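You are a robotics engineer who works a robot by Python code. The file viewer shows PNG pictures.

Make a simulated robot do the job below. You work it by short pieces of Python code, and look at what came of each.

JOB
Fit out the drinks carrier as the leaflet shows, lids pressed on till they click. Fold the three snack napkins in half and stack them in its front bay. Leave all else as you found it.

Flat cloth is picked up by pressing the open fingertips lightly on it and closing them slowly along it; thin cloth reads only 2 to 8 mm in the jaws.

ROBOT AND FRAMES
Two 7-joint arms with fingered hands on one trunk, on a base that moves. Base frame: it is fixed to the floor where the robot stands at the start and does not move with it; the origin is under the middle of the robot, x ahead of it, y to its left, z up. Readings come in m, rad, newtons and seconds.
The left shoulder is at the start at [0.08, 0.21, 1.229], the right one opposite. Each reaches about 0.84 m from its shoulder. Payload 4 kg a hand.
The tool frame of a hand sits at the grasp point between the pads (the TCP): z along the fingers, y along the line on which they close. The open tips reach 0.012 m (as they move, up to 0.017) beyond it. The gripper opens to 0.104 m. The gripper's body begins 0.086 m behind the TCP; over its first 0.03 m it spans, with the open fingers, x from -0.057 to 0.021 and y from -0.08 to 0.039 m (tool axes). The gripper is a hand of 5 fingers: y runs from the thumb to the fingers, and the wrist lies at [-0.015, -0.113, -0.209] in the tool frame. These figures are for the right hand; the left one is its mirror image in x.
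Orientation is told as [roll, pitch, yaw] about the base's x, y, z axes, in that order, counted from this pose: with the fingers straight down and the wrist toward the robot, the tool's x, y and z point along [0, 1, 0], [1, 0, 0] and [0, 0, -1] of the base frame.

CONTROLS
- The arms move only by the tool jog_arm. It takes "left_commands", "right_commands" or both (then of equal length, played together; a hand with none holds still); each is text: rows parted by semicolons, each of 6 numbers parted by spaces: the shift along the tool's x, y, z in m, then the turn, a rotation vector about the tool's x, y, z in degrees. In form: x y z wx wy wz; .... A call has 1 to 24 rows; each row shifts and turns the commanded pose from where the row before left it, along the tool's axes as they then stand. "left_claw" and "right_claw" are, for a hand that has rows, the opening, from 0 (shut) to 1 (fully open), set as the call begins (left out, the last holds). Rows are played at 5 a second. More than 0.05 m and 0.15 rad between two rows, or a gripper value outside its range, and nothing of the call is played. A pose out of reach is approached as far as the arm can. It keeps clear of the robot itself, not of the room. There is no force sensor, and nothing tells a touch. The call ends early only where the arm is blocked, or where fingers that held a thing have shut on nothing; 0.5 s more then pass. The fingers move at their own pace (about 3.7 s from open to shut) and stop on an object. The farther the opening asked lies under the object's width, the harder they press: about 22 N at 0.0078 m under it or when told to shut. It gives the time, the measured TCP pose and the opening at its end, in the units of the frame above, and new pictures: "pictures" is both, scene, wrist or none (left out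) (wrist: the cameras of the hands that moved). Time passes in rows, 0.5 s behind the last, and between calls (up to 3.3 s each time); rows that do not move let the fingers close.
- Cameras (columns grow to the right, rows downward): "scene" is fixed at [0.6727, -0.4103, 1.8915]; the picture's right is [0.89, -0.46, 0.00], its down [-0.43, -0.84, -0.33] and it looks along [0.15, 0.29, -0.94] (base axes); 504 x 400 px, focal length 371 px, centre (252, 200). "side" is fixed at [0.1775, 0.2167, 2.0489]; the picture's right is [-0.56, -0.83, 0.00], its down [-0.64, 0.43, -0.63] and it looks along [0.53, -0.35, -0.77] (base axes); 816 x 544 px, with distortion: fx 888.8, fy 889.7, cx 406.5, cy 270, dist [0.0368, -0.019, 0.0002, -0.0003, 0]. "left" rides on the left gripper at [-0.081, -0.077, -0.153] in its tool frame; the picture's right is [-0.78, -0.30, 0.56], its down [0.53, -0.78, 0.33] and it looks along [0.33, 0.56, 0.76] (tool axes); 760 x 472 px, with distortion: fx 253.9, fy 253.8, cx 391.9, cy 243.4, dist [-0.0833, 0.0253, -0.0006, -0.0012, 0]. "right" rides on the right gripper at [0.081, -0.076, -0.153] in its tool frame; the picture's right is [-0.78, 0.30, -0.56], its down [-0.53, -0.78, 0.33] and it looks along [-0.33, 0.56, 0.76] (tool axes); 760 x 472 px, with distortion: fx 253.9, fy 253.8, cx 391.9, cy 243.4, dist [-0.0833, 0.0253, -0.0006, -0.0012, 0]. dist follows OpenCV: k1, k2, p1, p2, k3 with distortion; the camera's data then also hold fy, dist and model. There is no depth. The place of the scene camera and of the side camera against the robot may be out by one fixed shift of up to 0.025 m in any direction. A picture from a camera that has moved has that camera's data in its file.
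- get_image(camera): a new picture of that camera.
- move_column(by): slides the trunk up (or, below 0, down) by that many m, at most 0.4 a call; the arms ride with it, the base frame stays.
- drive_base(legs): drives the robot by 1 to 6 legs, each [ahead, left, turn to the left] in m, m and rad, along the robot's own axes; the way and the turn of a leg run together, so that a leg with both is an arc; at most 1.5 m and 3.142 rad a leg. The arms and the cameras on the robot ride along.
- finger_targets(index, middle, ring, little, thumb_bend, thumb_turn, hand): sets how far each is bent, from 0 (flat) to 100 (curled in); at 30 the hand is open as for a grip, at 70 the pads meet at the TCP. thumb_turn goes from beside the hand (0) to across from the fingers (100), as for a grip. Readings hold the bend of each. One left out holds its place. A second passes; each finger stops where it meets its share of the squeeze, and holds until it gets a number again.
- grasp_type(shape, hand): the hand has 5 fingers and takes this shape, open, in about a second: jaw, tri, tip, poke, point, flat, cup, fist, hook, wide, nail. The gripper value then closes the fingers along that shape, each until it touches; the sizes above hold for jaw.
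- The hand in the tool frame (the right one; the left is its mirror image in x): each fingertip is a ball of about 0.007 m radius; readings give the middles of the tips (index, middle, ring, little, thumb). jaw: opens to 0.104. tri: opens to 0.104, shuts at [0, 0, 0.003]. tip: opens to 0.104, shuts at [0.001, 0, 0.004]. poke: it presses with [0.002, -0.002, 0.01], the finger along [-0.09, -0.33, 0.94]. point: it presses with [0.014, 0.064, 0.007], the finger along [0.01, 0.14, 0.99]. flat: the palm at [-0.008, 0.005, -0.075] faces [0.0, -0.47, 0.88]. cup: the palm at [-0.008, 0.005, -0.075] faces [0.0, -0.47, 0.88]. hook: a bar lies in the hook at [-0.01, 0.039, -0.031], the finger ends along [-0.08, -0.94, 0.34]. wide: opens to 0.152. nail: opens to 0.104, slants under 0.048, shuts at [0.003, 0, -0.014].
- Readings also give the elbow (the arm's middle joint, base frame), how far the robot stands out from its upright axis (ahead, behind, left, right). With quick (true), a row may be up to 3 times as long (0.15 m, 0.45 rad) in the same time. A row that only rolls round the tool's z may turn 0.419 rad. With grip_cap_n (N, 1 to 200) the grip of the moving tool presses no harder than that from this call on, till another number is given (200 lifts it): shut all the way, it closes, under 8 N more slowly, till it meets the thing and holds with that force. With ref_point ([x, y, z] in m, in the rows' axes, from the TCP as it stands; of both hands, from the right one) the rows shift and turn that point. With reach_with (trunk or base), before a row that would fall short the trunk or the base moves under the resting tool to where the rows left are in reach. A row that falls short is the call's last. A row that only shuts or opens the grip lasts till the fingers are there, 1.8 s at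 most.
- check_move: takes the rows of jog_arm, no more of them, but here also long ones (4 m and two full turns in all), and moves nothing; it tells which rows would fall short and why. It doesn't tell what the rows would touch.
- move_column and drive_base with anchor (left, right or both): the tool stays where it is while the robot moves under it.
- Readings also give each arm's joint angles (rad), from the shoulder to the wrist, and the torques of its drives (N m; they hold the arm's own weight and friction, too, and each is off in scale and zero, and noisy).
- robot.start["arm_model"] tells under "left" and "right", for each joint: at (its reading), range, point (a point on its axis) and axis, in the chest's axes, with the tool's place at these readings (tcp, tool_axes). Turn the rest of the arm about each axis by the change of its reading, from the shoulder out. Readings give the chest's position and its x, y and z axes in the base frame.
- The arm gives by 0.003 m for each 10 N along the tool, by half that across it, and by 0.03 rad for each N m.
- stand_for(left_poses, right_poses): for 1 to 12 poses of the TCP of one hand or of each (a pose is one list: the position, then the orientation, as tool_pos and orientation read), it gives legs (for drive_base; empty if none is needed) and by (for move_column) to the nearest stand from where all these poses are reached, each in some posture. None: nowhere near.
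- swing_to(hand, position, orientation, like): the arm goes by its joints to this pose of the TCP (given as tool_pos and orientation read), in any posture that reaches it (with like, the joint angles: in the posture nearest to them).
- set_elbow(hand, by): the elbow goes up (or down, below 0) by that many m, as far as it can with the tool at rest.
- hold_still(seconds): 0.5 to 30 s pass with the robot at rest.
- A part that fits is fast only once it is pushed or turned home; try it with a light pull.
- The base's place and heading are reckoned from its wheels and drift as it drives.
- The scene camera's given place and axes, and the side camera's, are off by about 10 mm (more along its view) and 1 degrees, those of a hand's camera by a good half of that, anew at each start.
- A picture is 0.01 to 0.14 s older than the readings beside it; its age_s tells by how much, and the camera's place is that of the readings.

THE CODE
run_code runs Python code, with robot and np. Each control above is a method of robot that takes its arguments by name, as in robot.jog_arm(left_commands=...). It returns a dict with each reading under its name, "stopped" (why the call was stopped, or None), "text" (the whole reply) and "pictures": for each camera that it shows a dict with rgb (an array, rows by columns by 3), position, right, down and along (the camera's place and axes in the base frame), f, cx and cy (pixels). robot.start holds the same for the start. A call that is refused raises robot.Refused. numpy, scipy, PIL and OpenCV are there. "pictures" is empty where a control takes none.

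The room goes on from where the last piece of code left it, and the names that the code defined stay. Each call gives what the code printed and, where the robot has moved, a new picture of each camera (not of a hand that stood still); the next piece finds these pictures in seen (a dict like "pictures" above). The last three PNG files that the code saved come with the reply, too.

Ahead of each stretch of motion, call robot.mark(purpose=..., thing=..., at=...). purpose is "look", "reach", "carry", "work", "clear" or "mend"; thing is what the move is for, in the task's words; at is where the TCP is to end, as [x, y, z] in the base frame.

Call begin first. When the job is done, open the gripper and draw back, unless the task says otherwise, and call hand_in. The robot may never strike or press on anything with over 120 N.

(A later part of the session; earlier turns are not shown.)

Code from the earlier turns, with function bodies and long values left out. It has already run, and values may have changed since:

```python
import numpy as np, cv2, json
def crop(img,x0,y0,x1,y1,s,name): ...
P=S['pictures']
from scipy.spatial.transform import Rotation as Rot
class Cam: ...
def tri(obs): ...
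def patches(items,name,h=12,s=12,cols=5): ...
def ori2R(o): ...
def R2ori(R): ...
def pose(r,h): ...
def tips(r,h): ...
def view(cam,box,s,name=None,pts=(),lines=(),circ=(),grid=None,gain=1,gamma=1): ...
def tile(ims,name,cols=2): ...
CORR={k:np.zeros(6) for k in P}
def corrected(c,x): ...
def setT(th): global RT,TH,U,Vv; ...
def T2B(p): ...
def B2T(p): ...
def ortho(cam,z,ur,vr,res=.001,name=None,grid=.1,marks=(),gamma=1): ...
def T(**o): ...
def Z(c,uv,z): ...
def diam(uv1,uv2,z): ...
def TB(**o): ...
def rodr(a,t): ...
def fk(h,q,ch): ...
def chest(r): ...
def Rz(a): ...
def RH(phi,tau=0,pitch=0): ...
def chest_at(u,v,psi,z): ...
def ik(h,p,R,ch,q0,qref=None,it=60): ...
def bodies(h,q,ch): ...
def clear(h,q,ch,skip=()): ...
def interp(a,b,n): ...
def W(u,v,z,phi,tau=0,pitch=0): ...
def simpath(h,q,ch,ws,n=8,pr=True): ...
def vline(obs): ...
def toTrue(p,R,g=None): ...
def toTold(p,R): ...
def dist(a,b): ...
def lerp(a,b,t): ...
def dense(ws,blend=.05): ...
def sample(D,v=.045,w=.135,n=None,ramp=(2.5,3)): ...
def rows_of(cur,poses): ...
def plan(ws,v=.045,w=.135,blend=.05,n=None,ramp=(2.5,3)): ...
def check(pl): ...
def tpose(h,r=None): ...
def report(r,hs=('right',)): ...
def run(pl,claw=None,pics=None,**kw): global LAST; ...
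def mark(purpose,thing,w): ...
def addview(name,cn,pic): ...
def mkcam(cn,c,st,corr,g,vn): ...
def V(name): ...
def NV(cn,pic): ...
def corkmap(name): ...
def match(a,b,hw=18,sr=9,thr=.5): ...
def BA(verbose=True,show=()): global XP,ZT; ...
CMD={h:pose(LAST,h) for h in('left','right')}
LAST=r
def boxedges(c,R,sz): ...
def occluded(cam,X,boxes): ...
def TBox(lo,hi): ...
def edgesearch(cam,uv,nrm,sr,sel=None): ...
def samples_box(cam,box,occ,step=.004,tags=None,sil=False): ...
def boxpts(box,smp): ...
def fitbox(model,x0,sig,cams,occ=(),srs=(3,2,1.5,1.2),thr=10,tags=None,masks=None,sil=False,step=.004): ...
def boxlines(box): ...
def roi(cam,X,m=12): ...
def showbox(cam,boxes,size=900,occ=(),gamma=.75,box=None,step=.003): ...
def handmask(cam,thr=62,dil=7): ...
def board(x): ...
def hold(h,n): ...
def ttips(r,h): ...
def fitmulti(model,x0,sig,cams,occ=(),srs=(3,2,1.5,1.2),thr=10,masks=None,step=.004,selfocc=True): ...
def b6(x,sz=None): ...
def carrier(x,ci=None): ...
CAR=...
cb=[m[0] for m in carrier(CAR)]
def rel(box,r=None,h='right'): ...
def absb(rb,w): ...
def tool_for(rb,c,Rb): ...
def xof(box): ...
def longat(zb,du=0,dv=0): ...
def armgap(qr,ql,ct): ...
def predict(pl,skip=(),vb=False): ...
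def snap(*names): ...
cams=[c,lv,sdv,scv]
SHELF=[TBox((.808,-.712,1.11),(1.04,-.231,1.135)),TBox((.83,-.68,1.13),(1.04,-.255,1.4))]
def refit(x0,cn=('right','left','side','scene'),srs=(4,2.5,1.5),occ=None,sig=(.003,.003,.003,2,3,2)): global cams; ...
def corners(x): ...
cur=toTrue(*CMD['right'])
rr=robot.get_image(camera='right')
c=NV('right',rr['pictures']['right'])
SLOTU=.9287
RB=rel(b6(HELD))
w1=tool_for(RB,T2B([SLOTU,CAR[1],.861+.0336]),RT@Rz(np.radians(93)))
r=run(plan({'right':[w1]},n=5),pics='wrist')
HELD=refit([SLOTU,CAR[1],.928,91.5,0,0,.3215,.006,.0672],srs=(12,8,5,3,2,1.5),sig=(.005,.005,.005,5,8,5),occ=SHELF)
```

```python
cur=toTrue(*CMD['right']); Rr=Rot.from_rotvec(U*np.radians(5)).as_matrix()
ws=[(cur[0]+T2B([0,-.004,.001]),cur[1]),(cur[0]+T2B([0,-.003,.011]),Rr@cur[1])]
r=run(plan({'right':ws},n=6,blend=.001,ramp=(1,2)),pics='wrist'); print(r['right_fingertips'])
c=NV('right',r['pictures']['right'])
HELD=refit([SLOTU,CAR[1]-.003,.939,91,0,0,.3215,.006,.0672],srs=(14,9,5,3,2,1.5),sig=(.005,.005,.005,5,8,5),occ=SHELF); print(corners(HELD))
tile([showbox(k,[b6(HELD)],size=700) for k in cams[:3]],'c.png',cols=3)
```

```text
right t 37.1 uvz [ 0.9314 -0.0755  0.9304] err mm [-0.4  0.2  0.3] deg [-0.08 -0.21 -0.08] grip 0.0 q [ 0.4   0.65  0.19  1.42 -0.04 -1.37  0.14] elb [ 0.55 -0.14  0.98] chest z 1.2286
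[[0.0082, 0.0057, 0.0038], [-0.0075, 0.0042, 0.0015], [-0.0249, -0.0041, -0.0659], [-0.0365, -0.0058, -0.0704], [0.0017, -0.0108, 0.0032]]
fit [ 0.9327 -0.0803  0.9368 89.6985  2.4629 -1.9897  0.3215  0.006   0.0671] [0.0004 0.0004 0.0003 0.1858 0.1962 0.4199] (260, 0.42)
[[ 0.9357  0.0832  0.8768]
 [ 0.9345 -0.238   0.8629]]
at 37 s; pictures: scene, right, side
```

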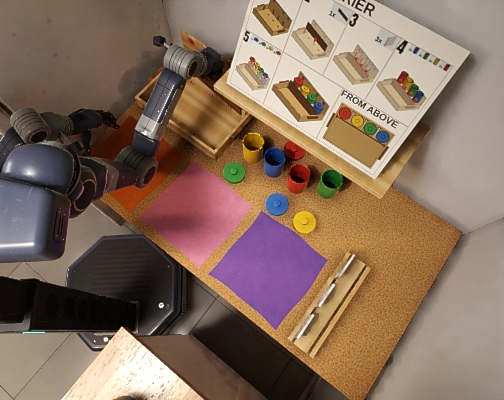

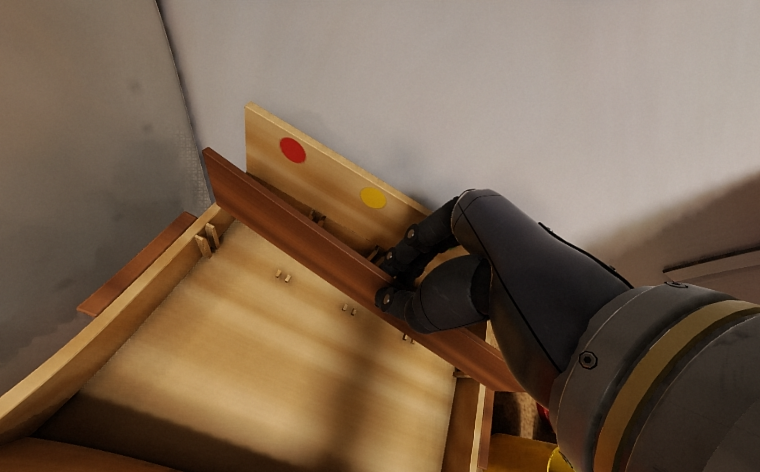

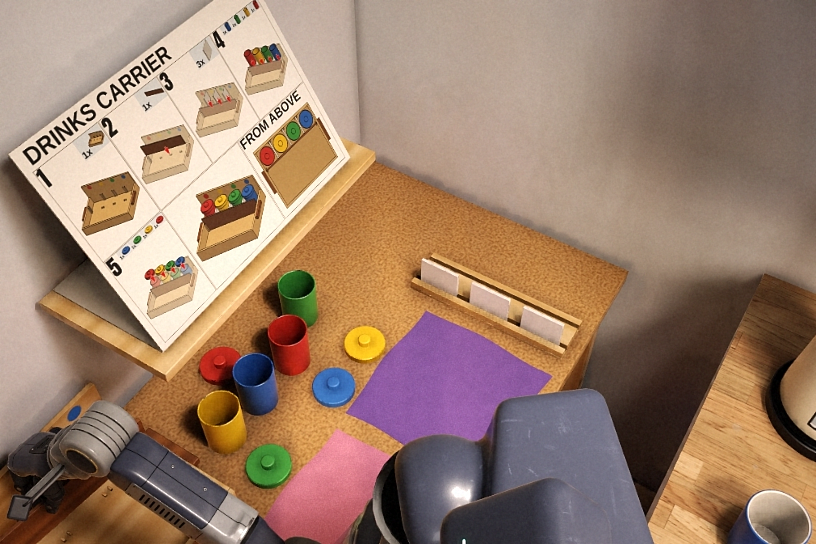

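```python
def score(x,cams,mk,occ):
    tot=0;n=0
    for cam,m in zip(cams,mk):
        smp=samples_box(cam,b6(x),occ,.003,None,True)
        if not smp: continue
        X,Tn=boxpts(b6(x),smp); uv=cam.proj(X); t=cam.proj(X+1e-4*Tn)-uv; t/=np.linalg.norm(t,axis=1,keepdims=True); nr=np.stack([-t[:,1],t[:,0]],1)
        off,st=edgesearch(cam,uv,nr,1.5); ok=~m[uv[:,1].astype(int),uv[:,0].astype(int)]
        tot+=(np.minimum(st,30)/30*np.exp(-(off/.6)**2))[ok].sum(); n+=ok.sum()
    return tot/max(n,1)
def refit(x0,cn=('right','left','side','scene'),occ=None,sig=(.003,.003,.003,3,3,3),starts=5,fix=(.0002,.0002,.0003)):
    global cams
    cams=snap(*cn); mk=[handmask(k) for k in cams]; occ=SHELF if occ is None else occ; best=[]; rng=np.random.default_rng(0)
    for i in range(starts):
        xi=np.array(x0,float); 
        if i: xi[:6]+=rng.normal(size=6)*np.array(sig)*.5
        x,sd,q=fitmulti(lambda x,ci:[(b6(x),None,True)],xi,list(np.array(sig)*1.5)+list(fix),cams,occ=occ,masks=mk,srs=(8,5,3,2,1.5) if i else (4,2.5,1.5,1.5),step=.002 if x0[6]<.1 else .004)
        best.append((score(x,cams,mk,occ),x,sd,q))
    best.sort(key=lambda b:-b[0]); s,x,sd,q=best[0]
    print('fit',np.round(x,4),'sd',np.round(sd[:6],4),q,'scores',[round(b[0],2) for b in best]); return x
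HELD=refit(HELD); print(corners(HELD))
tile([showbox(k,[b6(HELD)],size=650) for k in cams[:3]],'c.png',cols=3)
```

```text
fit [ 0.9274 -0.0731  0.9394 82.1807 -0.7217 -1.5678  0.3214  0.0059  0.0671] sd [0.0002 0.0003 0.0002 0.0565 0.1014 0.2027] (450, 0.13) scores [np.float64(0.67), np.float64(0.29), np.float64(0.28), np.float64(0.28), np.float64(0.28)]
[[ 0.9512  0.0853  0.8709]
 [ 0.9073 -0.2331  0.8737]]
at 37 s; pictures: c.png
```

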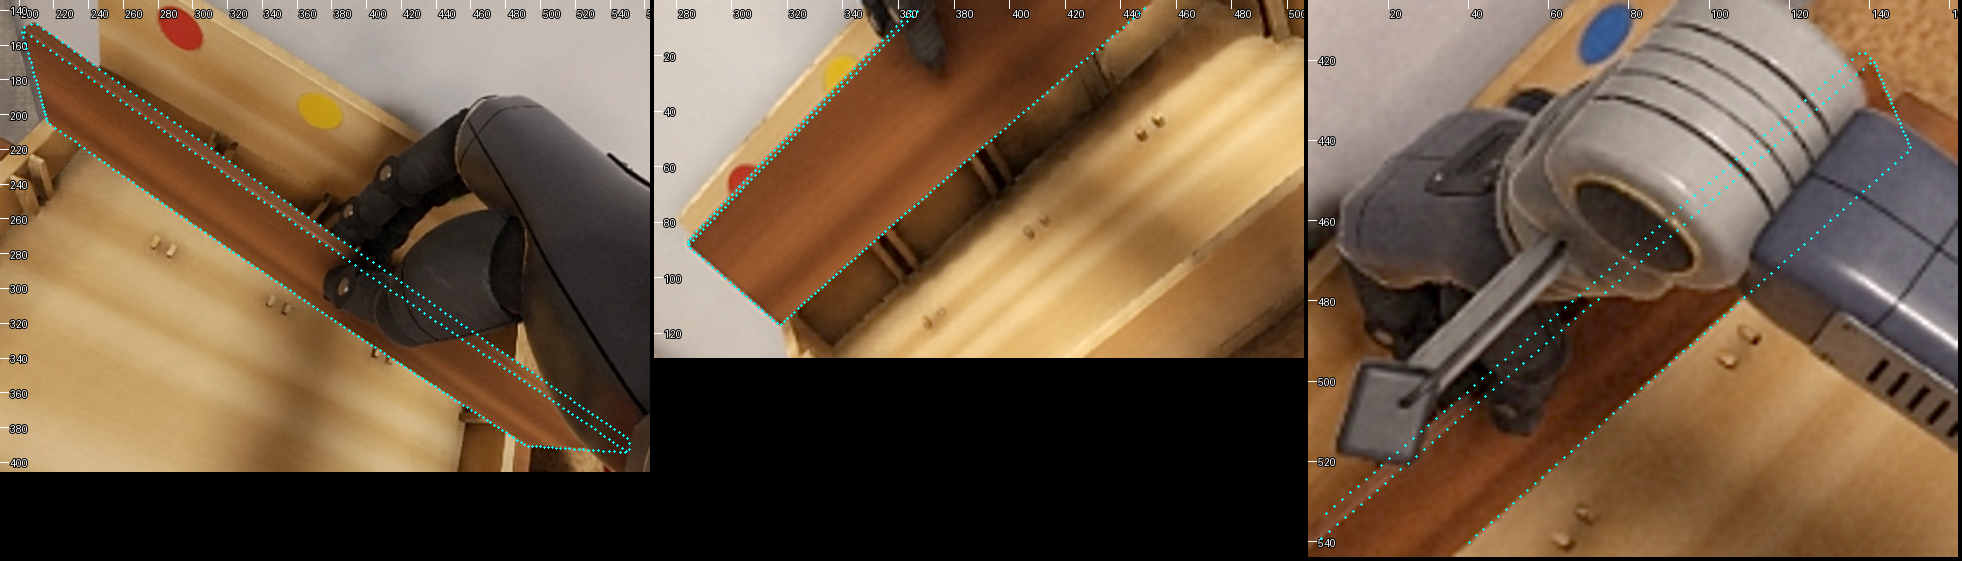

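```python
mark('carry','long divider',W(.93,-.073,.868,5))
def err_comp(w,h='right'):
    """command that makes the measured pose come to w (takes out the standing tracking error)"""
    m=toTrue(*pose(LAST,h)); k=toTrue(*CMD[h]); return w[0]+(k[0]-m[0]),(k[1]@m[1].T)@w[1]
RB=rel(b6(HELD))
w1=err_comp(longat(.858))
r=run(plan({'right':[w1]},n=7),pics='wrist'); print(r['right_fingertips'])
HELD=refit(xof(absb(RB,toTrue(*pose(r,'right'))))); print(corners(HELD))
tile([showbox(k,[b6(HELD)],size=650) for k in cams[:3]],'c.png',cols=3)
```

```text
right t 38.9 uvz [ 0.9335 -0.0746  0.916 ] err mm [0.3 0.2 0.3] deg [ 0.09 -0.13 -0.02] grip 0.0004 q [ 0.44  0.66  0.2   1.34  0.08 -1.36 -0.02] elb [ 0.56 -0.15  0.98] chest z 1.2286
[[0.0082, 0.0057, 0.0038], [-0.0102, 0.0036, 0.0019], [-0.0249, -0.0041, -0.0659], [-0.0365, -0.0058, -0.0704], [-0.0001, -0.0113, 0.003]]
fit [ 0.9298 -0.0738  0.9249 90.9543  0.5091  0.3896  0.3214  0.0058  0.0673] sd [0.0002 0.0003 0.0002 0.0622 0.1089 0.2108] (379, 0.12) scores [np.float64(0.71), np.float64(0.71), np.float64(0.71), np.float64(0.71), np.float64(0.71)]
[[ 0.9266  0.0874  0.859 ]
 [ 0.932  -0.2339  0.8561]]
at 39 s; pictures: scene, right, side, c.png
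```

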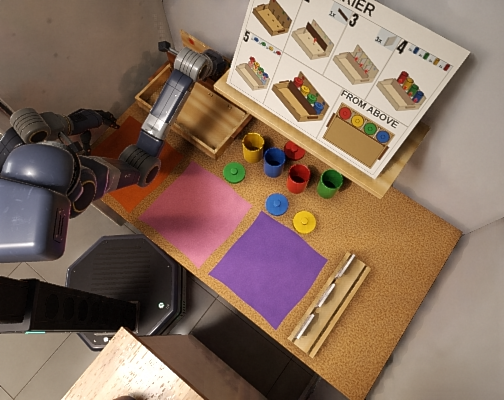

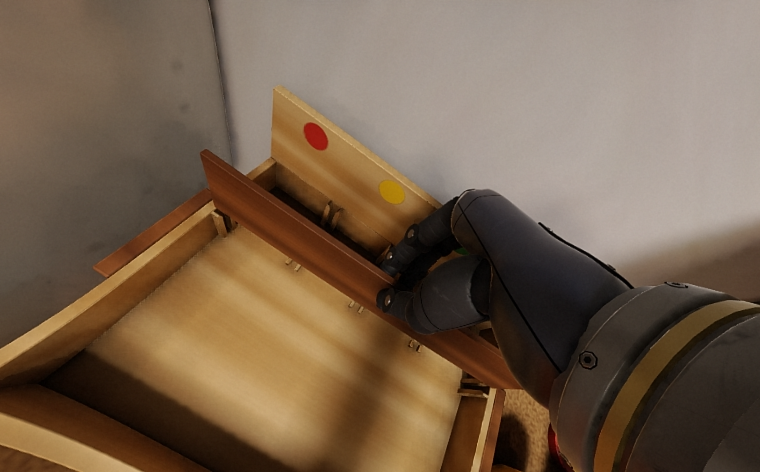

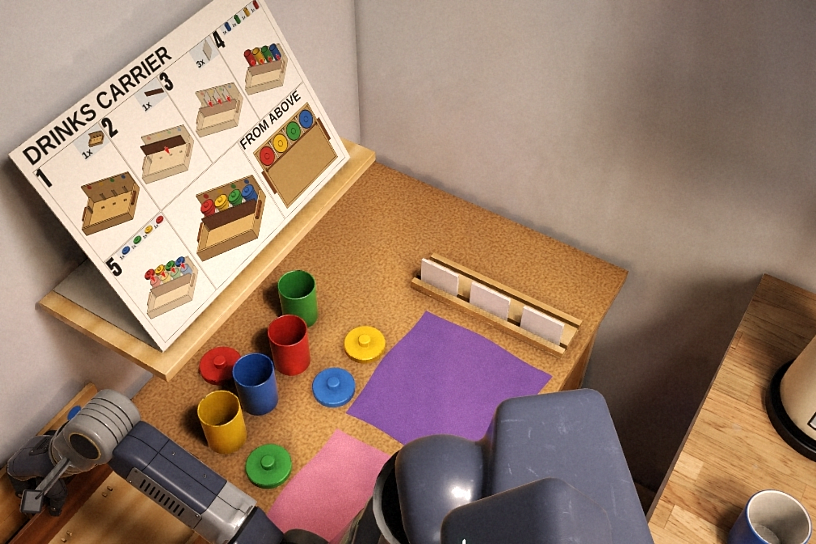

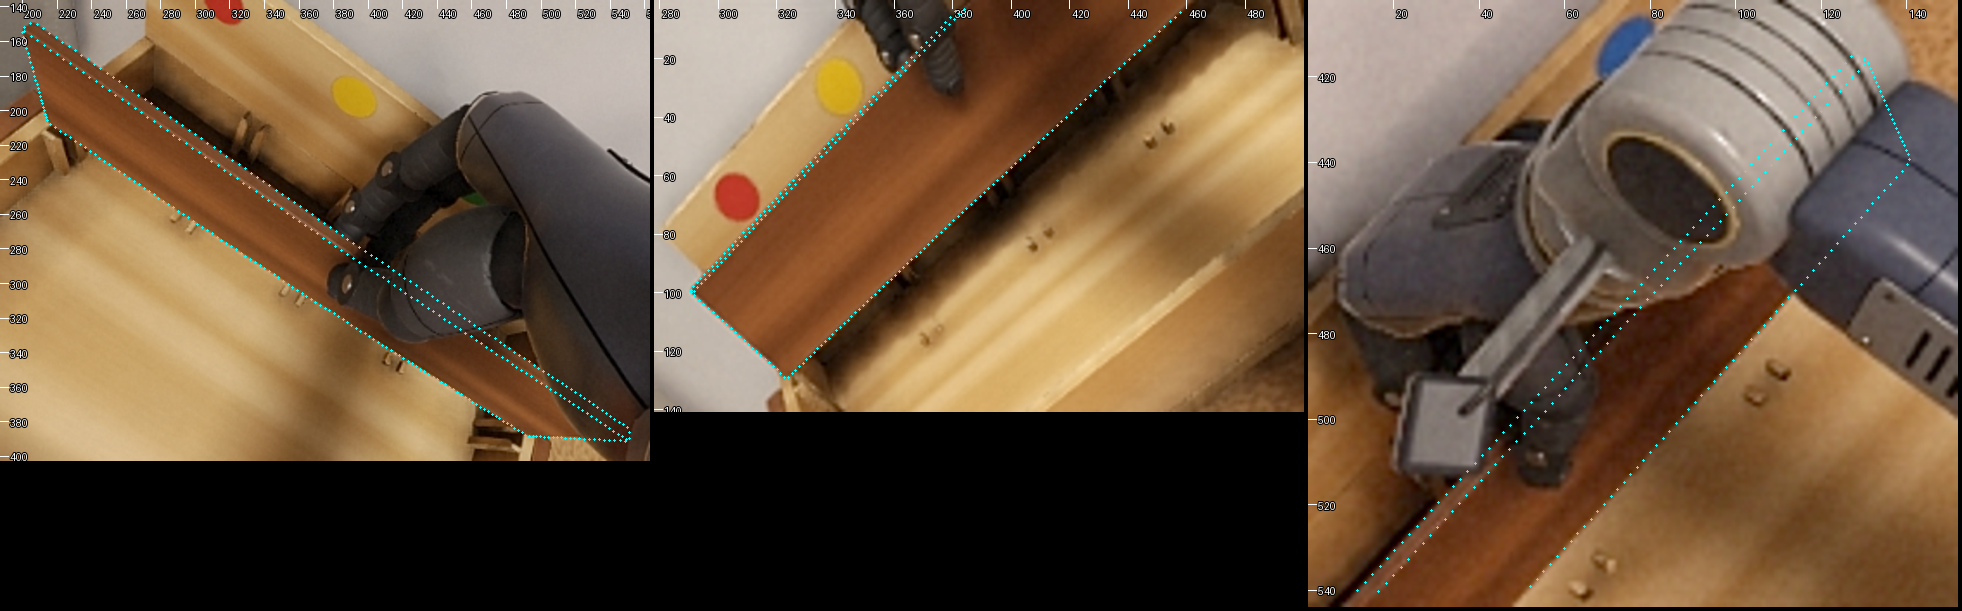

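```python
RB=rel(b6(HELD))
r=run(plan({'right':[err_comp(longat(.8555)),err_comp(longat(.838))]},n=7,blend=.001,ramp=(1,2)),pics='wrist'); print(r['right_fingertips'])
HELD=refit(xof(absb(RB,toTrue(*pose(r,'right')))),occ=SHELF+cb); print(corners(HELD))
tile([view(cams[0],(170,150,260,250),8,grid=10,gamma=.7),view(cams[0],(440,350,530,440),8,grid=10,gamma=.6)],'c.png')
```

```text
right t 40.7 uvz [ 0.9327 -0.0754  0.8974] err mm [ 0.6 -1.7  1.3] deg [-0.1  -0.14  0.05] grip 0.0009 q [ 0.43  0.63  0.19  1.33  0.06 -1.3  -0.  ] elb [ 0.55 -0.15  0.98] chest z 1.2287
[[0.0082, 0.0057, 0.0038], [-0.0102, 0.0036, 0.0019], [-0.0249, -0.0041, -0.0659], [-0.0365, -0.0058, -0.0704], [-0.0001, -0.0108, 0.0027]]
fit [ 0.9294 -0.0763  0.9068 90.393   4.5363  2.298   0.3213  0.0057  0.0672] sd [0.0002 0.0003 0.0002 0.0655 0.0901 0.2088] (408, 0.1) scores [np.float64(0.67), np.float64(0.66), np.float64(0.61), np.float64(0.61), np.float64(0.61)]
[[ 0.9261  0.0892  0.8525]
 [ 0.9273 -0.2311  0.8271]]
at 41 s; pictures: scene, right, side, c.png
```

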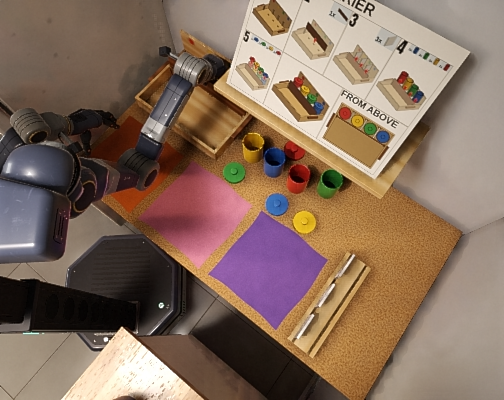

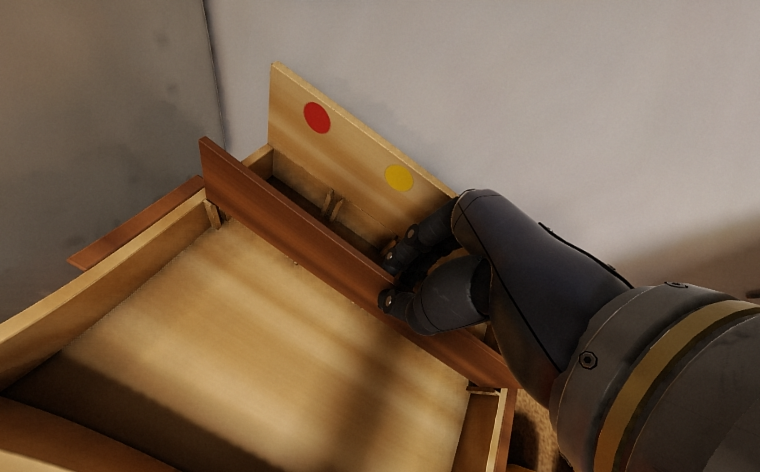

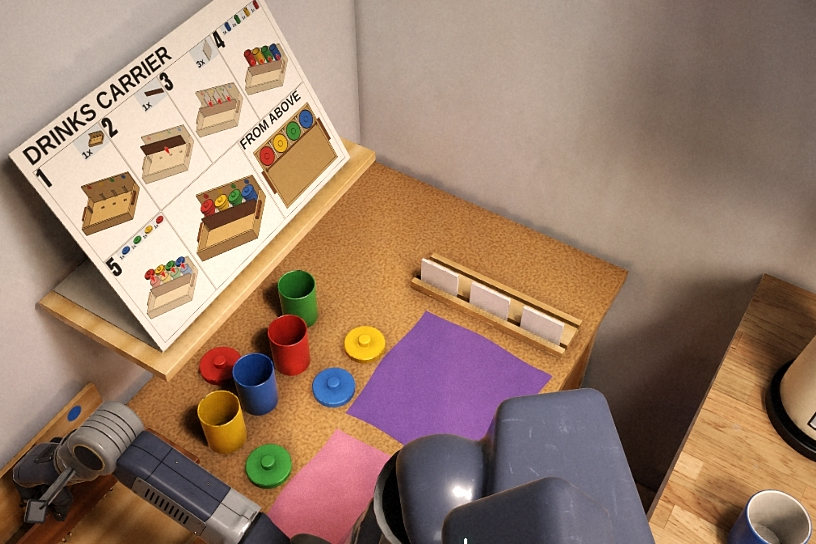

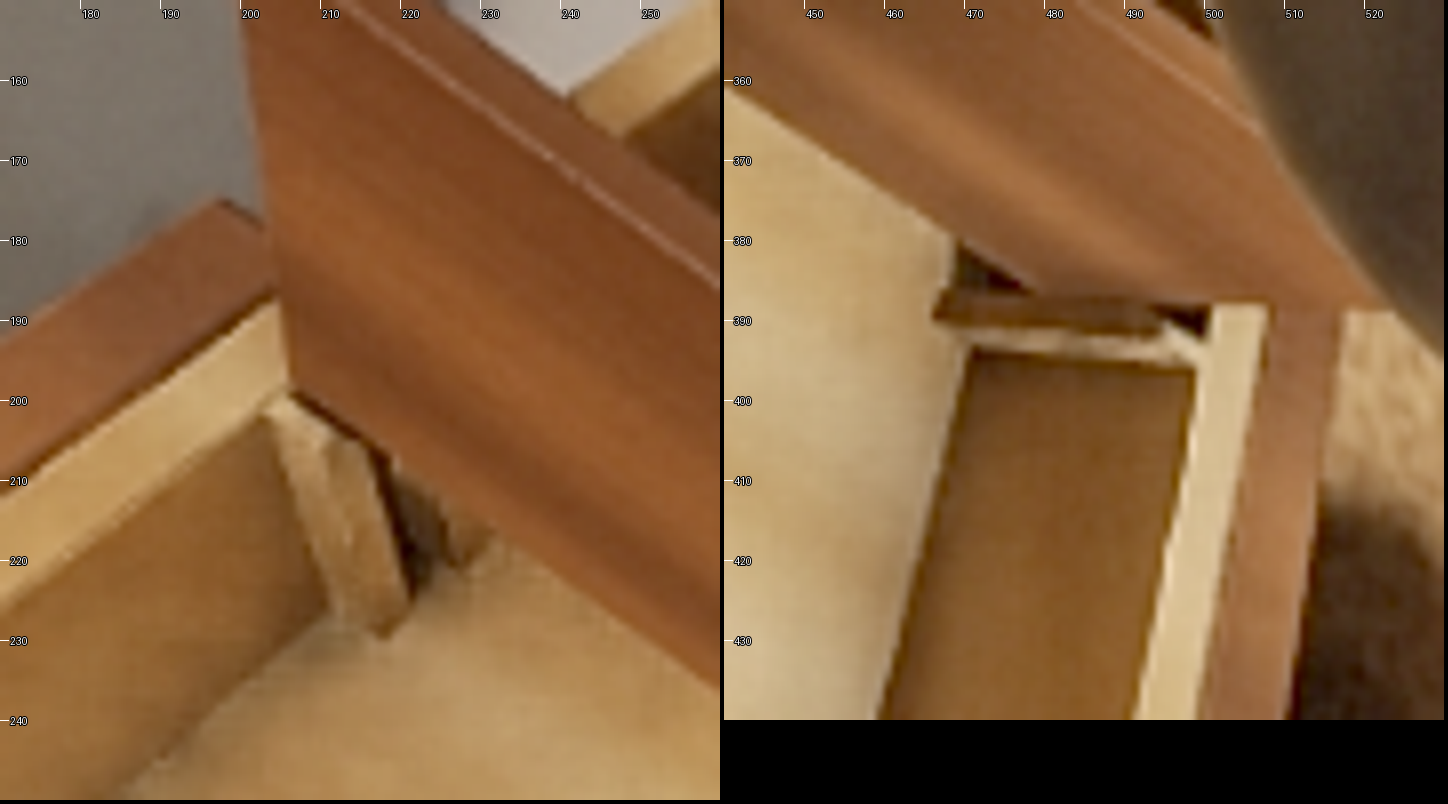

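```python
RB=rel(b6(HELD)); m=toTrue(*pose(LAST,'right'))
w0=(m[0]+T2B([.001,-.002,.001]),m[1]); 
w1=tool_for(RB,T2B([.928,CAR[1]-.001,.826+.0336]),RT@Rz(np.radians(90))@Rot.from_euler('x',0,degrees=True).as_matrix())
print(B2T(w0[0]),B2T(w1[0]))
pl={'right':[toTold(*w0)]*2+[toTold(*lerp(w0,w1,t)) for t in(.15,.4,.65,.88,1)]}
r=run(pl,pics='wrist'); print(r['right_fingertips'])
HELD=refit(xof(absb(RB,toTrue(*pose(r,'right')))),occ=SHELF+cb); print(corners(HELD))
tile([view(cams[0],(150,130,250,230),8,grid=10,gamma=.7),view(cams[0],(440,350,530,440),8,grid=10,gamma=.6)],'c.png')
```

```text
[ 0.93373041 -0.07744974  0.8984    ] [ 0.93168303 -0.07364637  0.88394109]
right t 42.5 uvz [ 0.9316 -0.0731  0.8848] err mm [-0.   0.6  0.9] deg [ 0.12 -0.1   0.12] grip 0.0 q [ 0.41  0.59  0.16  1.34 -0.02 -1.24  0.02] elb [ 0.54 -0.15  0.97] chest z 1.2286
[[0.0082, 0.0057, 0.0038], [-0.0101, 0.0042, 0.003], [-0.0249, -0.0041, -0.0659], [-0.0365, -0.0058, -0.0704], [-0.0001, -0.0108, 0.0027]]
fit [ 0.9281 -0.0723  0.894  89.9599 -1.8396 -0.2617  0.3213  0.0056  0.0672] sd [0.0002 0.0003 0.0002 0.0662 0.1032 0.2176] (415, 0.11) scores [np.float64(0.6), np.float64(0.6), np.float64(0.6), np.float64(0.6), np.float64(0.6)]
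[[ 0.9285  0.0861  0.8216]
 [ 0.9282 -0.235   0.8319]]
at 42 s; pictures: scene, right, side, c.png
```

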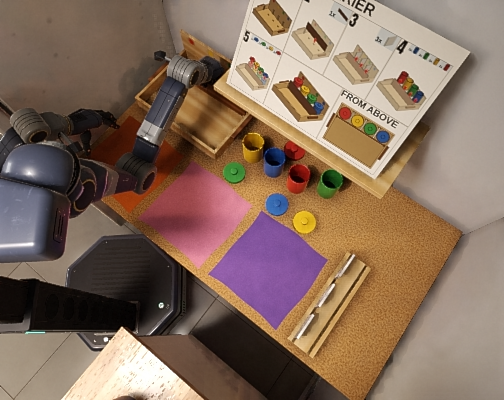

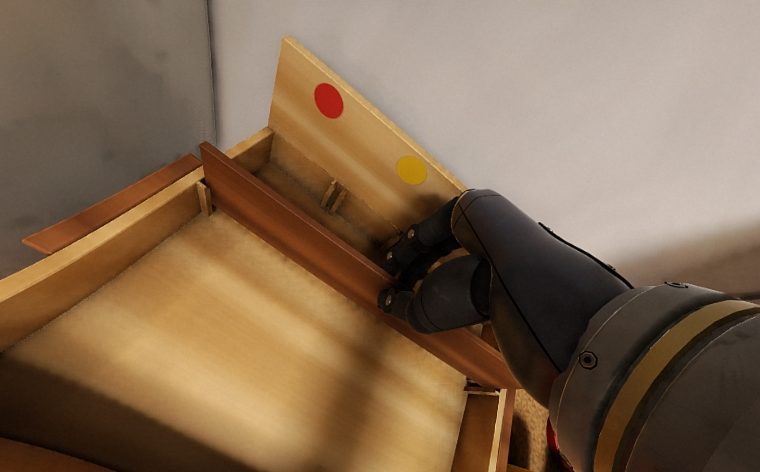

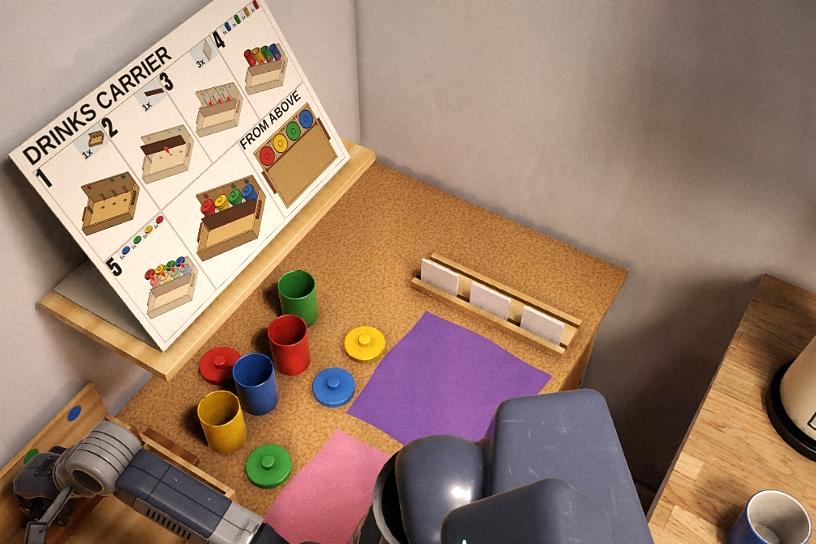

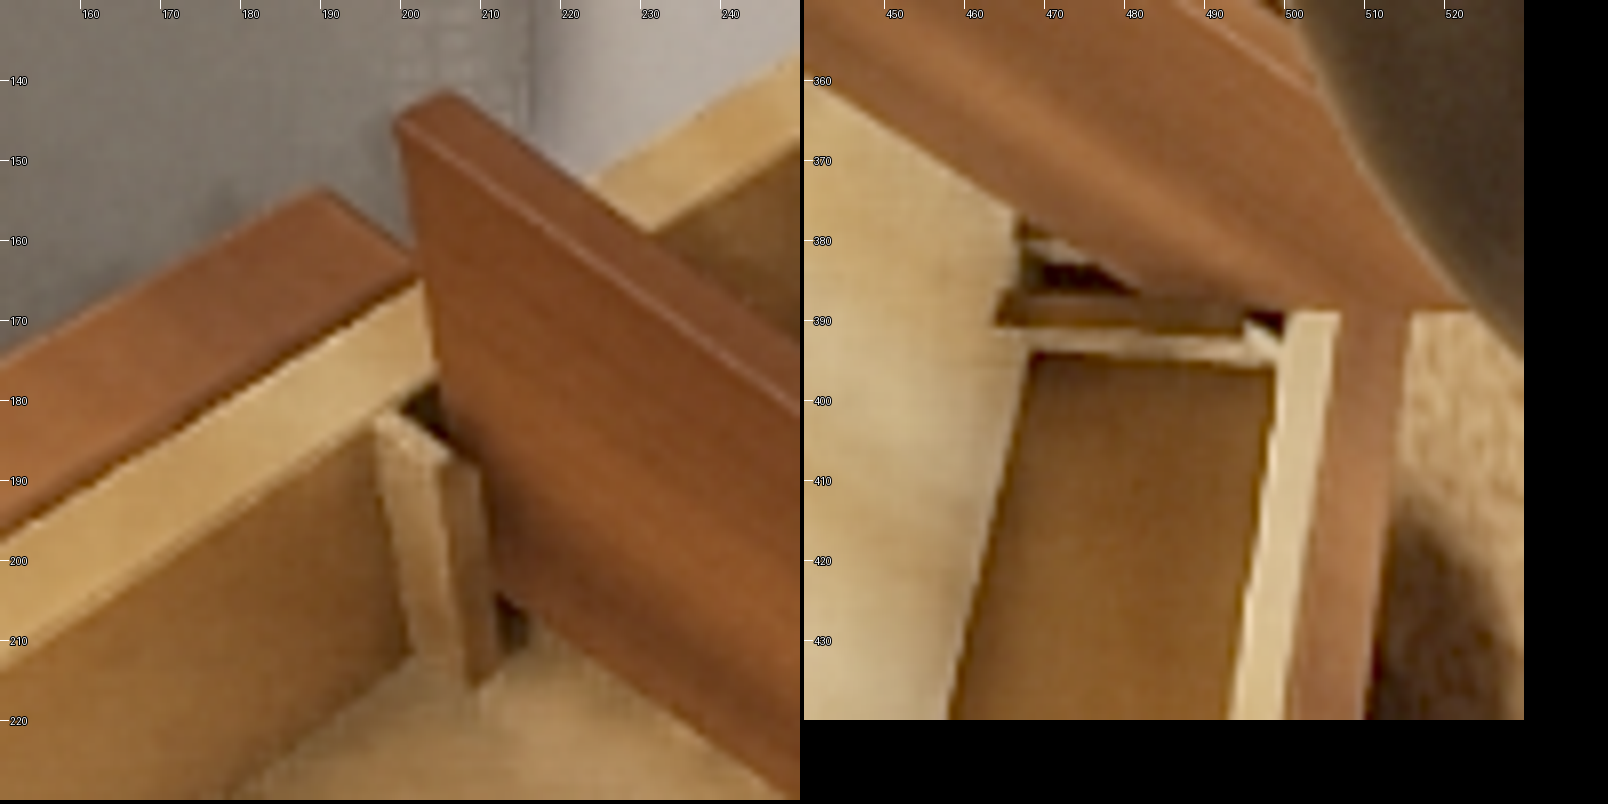

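```python
SLOTU=.9281; RB=rel(b6(HELD))
mark('work','long divider',longat(.8065))
r=run(plan({'right':[longat(.8065)]},n=6,ramp=(1,2)),pics='wrist'); print(r['right_fingertips'])
HELD=refit([SLOTU,CAR[1],.8757,90,0,0,.3215,.006,.0672],occ=SHELF+cb[:4],starts=3); print(corners(HELD))
tile([showbox(k,[b6(HELD)],size=950,occ=cb[:4]) for k in cams[:2]],'c.png')
```

```text
right t 43.8 uvz [ 0.9318 -0.0737  0.8666] err mm [ 0.2 -0.5  2.1] deg [-0.25 -0.05 -0.02] grip 0.0 q [ 0.41  0.56  0.17  1.31  0.02 -1.18  0.01] elb [ 0.53 -0.15  0.96] chest z 1.2287
[[0.0082, 0.0057, 0.0038], [-0.0101, 0.0042, 0.003], [-0.0249, -0.0041, -0.0659], [-0.0365, -0.0058, -0.0704], [0.0, -0.0112, 0.0029]]
fit [ 0.9285 -0.0731  0.8756 89.9073 -0.0237 -0.0499  0.3215  0.0059  0.0674] sd [0.0002 0.0003 0.0002 0.0729 0.1104 0.2384] (414, 0.16) scores [np.float64(0.55), np.float64(0.55), np.float64(0.55)]
[[ 0.9288  0.0876  0.8082]
 [ 0.9283 -0.2338  0.8083]]
at 44 s; pictures: scene, right, side, c.png
```

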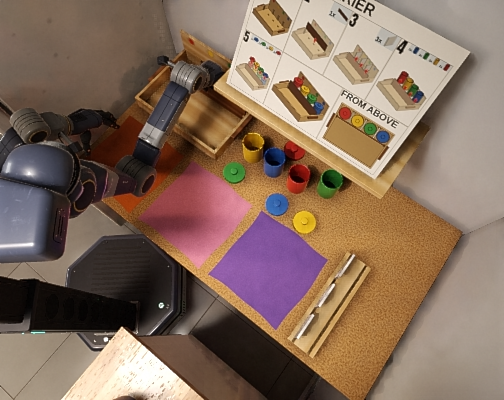

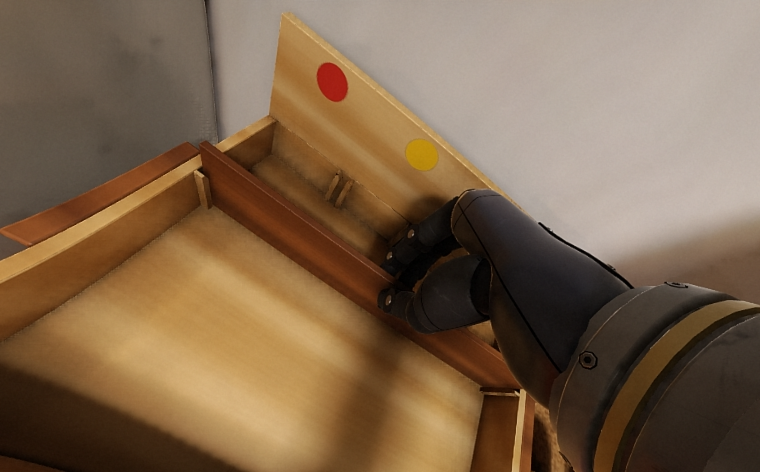

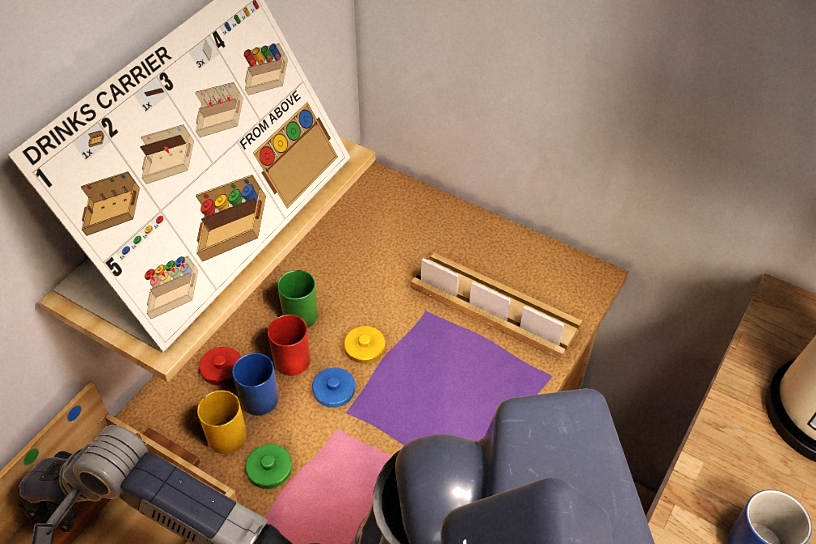

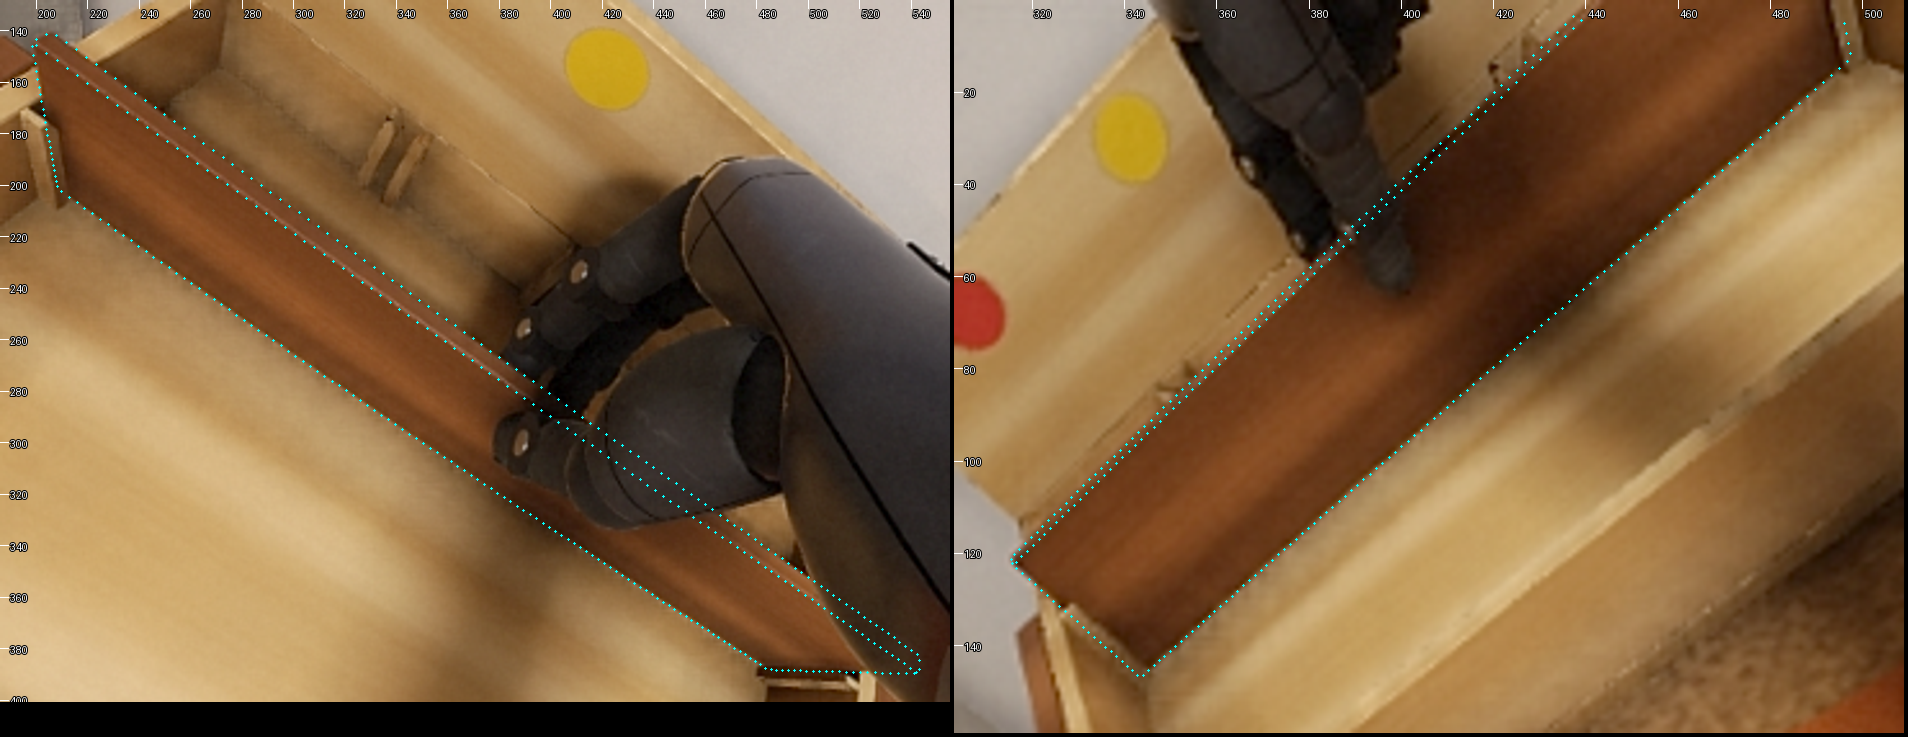

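```python
LONG=HELD.copy(); lb=b6(LONG)
def intool(cam,uv,r,h,x):
    p,R=toTrue(*pose(r,h)); o=R.T@(cam.pos-p); d=cam.ray(uv)@R; return np.round(o+d*((x-o[0])/d[:,0])[:,None],4)
c3=V('r3'); Rt=np.array([[-0.7771,0.2965,-0.5551],[-0.5348,-0.7762,0.3341],[-0.3318,0.5565,0.7617]]).T
class TC: pass
ct=Cam(P['right']); ct.pos=np.array([.0811,-.0768,-.1526]); ct.R=Rt; ct=corrected(ct,CORR['right'])
def px2tool(uv,x): d=ct.ray(uv); return np.round(ct.pos+d*((x-ct.pos[0])/d[:,0])[:,None],4)
print('open22 PIP,DIP,tip',px2tool([(414.5,220),(394.3,238.5)],.017),px2tool([(390,260)],.009),'ring joint',px2tool([(456,258.5)],-.018))
print('open104 PIP, DIP',px2tool([(422.5,212),(408.5,217)],.015))
print('thumb IP',px2tool([(383.5,312.5)],.01),px2tool([(371,351)],.01))
lv=cams[1]; p,R=toTrue(*pose(LAST,'right'))
gl=[[p+R@[x,y,z] for x in(-.06,.02)] for y in(.02,) for z in(-.02,-.03,-.04)]
tile([view(lv,(330,0,450,80),8,gamma=.5,lines=gl),view(cams[3],(170,40,240,110),9,gamma=.45)],'c.png')
print(np.round(Rot.from_matrix(RH(0).T@R).as_rotvec(degrees=True),1))
```

```text
open22 PIP,DIP,tip [[ 0.017   0.0375 -0.0303]
 [ 0.017   0.0299 -0.0083]] [[0.009  0.0183 0.0027]] ring joint [[-0.018   0.0213 -0.0418]]
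open104 PIP, DIP [[ 0.015   0.0449 -0.0344]
 [ 0.015   0.0508 -0.0148]]
thumb IP [[ 0.01   -0.0299 -0.0179]] [[ 0.01   -0.0542 -0.0189]]
[-1.3  6.7 -7.6]
at 44 s; pictures: c.png
```

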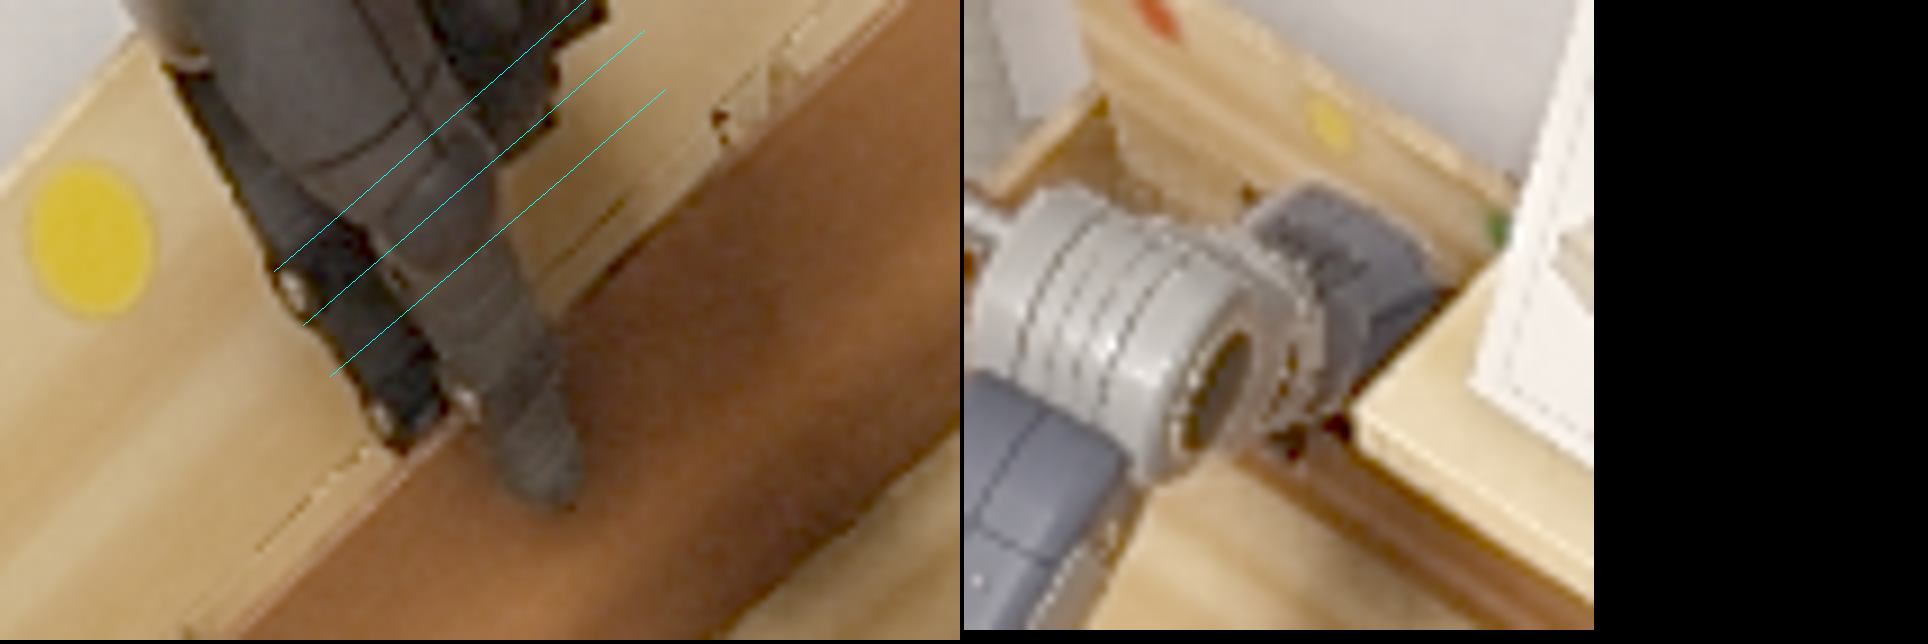

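```python
def simseq(segs,q=None,vb=False,skip=()):
    ct=toTrue(*chest(LAST)); q=np.array(LAST['right_joint angles']) if q is None else q; ql=np.array(LAST['left_joint angles']); cur=toTrue(*CMD['right'])
    for lab,ws,bl in segs:
        ps_=sample(dense([cur]+ws,bl)); cl=(9,);gap=(9,);worst=0; mq=np.zeros(7)
        for i,x in enumerate(ps_):
            q,e=ik('right',*x,ct,q); worst=max(worst,e); cl=min(cl,clear('right',q,ct,skip)+(i,)); gap=min(gap,armgap(q,ql,ct)+(i,)); mq=np.maximum(mq,abs(q))
        ps=fk('right',q,ct)[2]; cur=ws[-1]
        print(lab,len(ps_),'err',round(worst,4),'d',round(np.linalg.norm(ps[5]-ps[1]),3),'q',np.round(q,2),'max6',round(mq[5],2),'elb',np.round(B2T(ps[3]),2),cl,gap)
    return q
SV=[.0098,-.0727,-.1552]; SU=.9694
segs=[('to far',[W(.93,-.074,.92,7,7),W(.76,-.15,.925,-15,10),W(.70,-.55,.92,-70,18),W(.708,-.7556,.915,-90,20),W(.708,-.7556,.867,-90,20)],[.03,.1,.1,.03]),
('slot3',[W(.708,-.7556,.92,-90,20),W(.72,-.55,.93,-90,20),W(.735,-.2,.95,-90,20),W(SU,SV[2],.96,-90,20),W(SU,SV[2],.869,-90,20)],[.02,.1,.1,.02]),
('to mid',[W(SU,SV[2],.91,-90,20),W(.73,-.19,.92,-90,20),W(.608,-.7556,.915,-90,20),W(.608,-.7556,.867,-90,20)],[.02,.1,.03]),
('slot2',[W(.608,-.7556,.92,-90,20),W(.735,-.2,.95,-90,20),W(SU,SV[1],.96,-90,20),W(SU,SV[1],.869,-90,20)],[.02,.1,.02]),
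('to near',[W(SU,SV[1],.91,-90,20),W(.72,-.2,.92,-90,10),W(.50,-.7556,.915,-90,-22),W(.50,-.7556,.867,-90,-22)],[.02,.1,.03]),
('slot1',[W(.5,-.7556,.92,-90,-22),W(.70,-.45,.95,-30,-22),W(.75,-.12,.955,30,-22),W(.96,SV[0],.96,90,-22),W(.96,SV[0],.869,90,-22)],[.02,.1,.1,.02])]
q=simseq(segs)
```

```text
to far 22 err 0.0 d 0.522 q [ 1.47  0.89  0.76  0.9  -0.39 -0.91  0.28] max6 1.55 elb [ 0.57 -0.35  1.03] (0.033, 'wrist', 'shelf', 2) (0.05, 'upper', 'cam', 1)
slot3 23 err 0.0 d 0.538 q [ 0.23  0.88  0.38  0.79 -0.99 -1.47  1.91] max6 1.92 elb [ 0.59 -0.1   1.02] (0.017, 'cam', 'wall', 19) (0.001, 'upper', 'cam', 17)
to mid 22 err 0.0 d 0.488 q [ 1.52  0.83  0.95  1.11 -0.27 -1.03 -0.04] max6 1.89 elb [ 0.56 -0.35  1.02] (0.017, 'cam', 'wall', 0) (0.004, 'upper', 'cam', 2)
slot2 24 err 0.0 d 0.568 q [ 0.1   1.03  0.52  0.54 -1.17 -1.47  2.09] max6 1.89 elb [ 0.6  -0.05  1.06] (0.017, 'cam', 'wall', 20) (-0.035, 'upper', 'cam', 18)
to near 24 err 0.0 d 0.498 q [ 1.48  0.86  0.89  1.06 -1.02 -1.02  0.  ] max6 1.95 elb [ 0.56 -0.34  1.02] (0.017, 'cam', 'wall', 0) (-0.034, 'upper', 'cam', 3)
slot1 30 err 0.0 d 0.531 q [ 0.33  0.87  0.41  0.84  0.34 -1.3  -1.7 ] max6 1.62 elb [ 0.6  -0.12  1.02] (0.037, 'palm', 'back', 29) (0.015, 'upper', 'cam', 23)
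at 44 s; pictures: none, as the robot has not moved
```

```python
wl=W(.465,.065,.875,0)
ql0=np.array(LAST['left_joint angles']); ql=simpath('left',ql0,toTrue(*chest(LAST)),[('l',wl)])
sv=LAST['left_joint angles']; LAST['left_joint angles']=list(ql); simseq(segs); LAST['left_joint angles']=sv
```

```text
l        err 0.0000 d 0.269 q [-0.56 -0.04 -0.31  2.08 -0.11 -1.4   0.15] elb [0.1  0.12 0.93] (0.053, 'wrist', 'cab')
to far 22 err 0.0 d 0.522 q [ 1.47  0.89  0.76  0.9  -0.39 -0.91  0.28] max6 1.55 elb [ 0.57 -0.35  1.03] (0.033, 'wrist', 'shelf', 2) (0.101, 'upper', 'cam', 4)
slot3 23 err 0.0 d 0.538 q [ 0.23  0.88  0.38  0.79 -0.99 -1.47  1.91] max6 1.92 elb [ 0.59 -0.1   1.02] (0.017, 'cam', 'wall', 19) (0.071, 'upper', 'cam', 15)
to mid 22 err 0.0 d 0.488 q [ 1.52  0.83  0.95  1.11 -0.27 -1.03 -0.04] max6 1.89 elb [ 0.56 -0.35  1.02] (0.017, 'cam', 'wall', 0) (0.07, 'upper', 'cam', 4)
slot2 24 err 0.0 d 0.568 q [ 0.1   1.03  0.52  0.54 -1.17 -1.47  2.09] max6 1.89 elb [ 0.6  -0.05  1.06] (0.017, 'cam', 'wall', 20) (0.044, 'elbow', 'cam', 15)
to near 24 err 0.0 d 0.498 q [ 1.48  0.86  0.89  1.06 -1.02 -1.02  0.  ] max6 1.95 elb [ 0.56 -0.34  1.02] (0.017, 'cam', 'wall', 0) (0.043, 'upper', 'cam', 5)
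slot1 30 err 0.0 d 0.531 q [ 0.33  0.87  0.41  0.84  0.34 -1.3  -1.7 ] max6 1.62 elb [ 0.6  -0.12  1.02] (0.037, 'palm', 'back', 29) (0.074, 'upper', 'cam', 20)
at 44 s; pictures: none, as the robot has not moved
```

```python
mark('clear','long divider',W(.93,-.074,.9,7,7))
r=run(hold('right',2),claw={'right':.21})
wg=W(.706,-.7572,.867,-90,20)
wsr=[W(.931,-.074,.92,7,7),W(.75,-.13,.925,-15,10),W(.70,-.55,.925,-70,18),W(.706,-.7572,.92,-90,20),wg]
pl=plan({'right':wsr},blend=[.025,.1,.1,.03],v=.047)
n=len(pl['right']); pll=plan({'left':[wl]},n=8)['left']; pl['left']=pll+[pll[-1]]*(n-8)
predict(pl)
mark('reach','small divider',wg)
r=run(pl,pics='wrist'); print(r['right_fingertips'])
```

```text
right t 45.7 uvz [ 0.9317 -0.0733  0.8653] err mm [ 0.1 -0.1  0.8] deg [-0.26  0.01 -0.02] grip 0.0196 q [ 0.41  0.56  0.17  1.31  0.02 -1.18  0.01] elb [ 0.53 -0.15  0.96] chest z 1.2286
right rows 22 ikerr 0.0 d 0.523 q [ 1.48  0.89  0.77  0.9  -0.39 -0.91  0.27] elb [ 0.57 -0.35  1.03] clear (0.037, 'wrist', 'shelf', 2)
left rows 22 ikerr 0.0 d 0.269 q [-0.56 -0.04 -0.31  2.08 -0.11 -1.41  0.15] elb [0.1  0.12 0.93] clear (0.053, 'wrist', 'cab', 5)
arms gap (0.054, 'upper', 'cam', 0)
right t 51.1 uvz [ 0.7061 -0.7569  0.8677] err mm [0.1 0.3 0.7] deg [-0.11  0.    0.01] grip 0.0196 q [ 1.48  0.88  0.76  0.92 -0.38 -0.92  0.28] elb [ 0.57 -0.34  1.03] chest z 1.2286
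left t 51.1 uvz [0.4644 0.066  0.8752] err mm [-0.6  1.   0.2] deg [-0.    0.11  0.08] grip 0.1036 q [-0.56 -0.05 -0.3   2.09 -0.11 -1.41  0.14] elb [0.09 0.12 0.93] chest z 1.2286
[[0.0086, 0.0179, 0.0049], [-0.0087, 0.0173, 0.004], [-0.0256, -0.0074, -0.0558], [-0.0374, -0.0078, -0.0615], [-0.0001, -0.0194, 0.0045]]
at 51 s; pictures: scene, right, left, side
```

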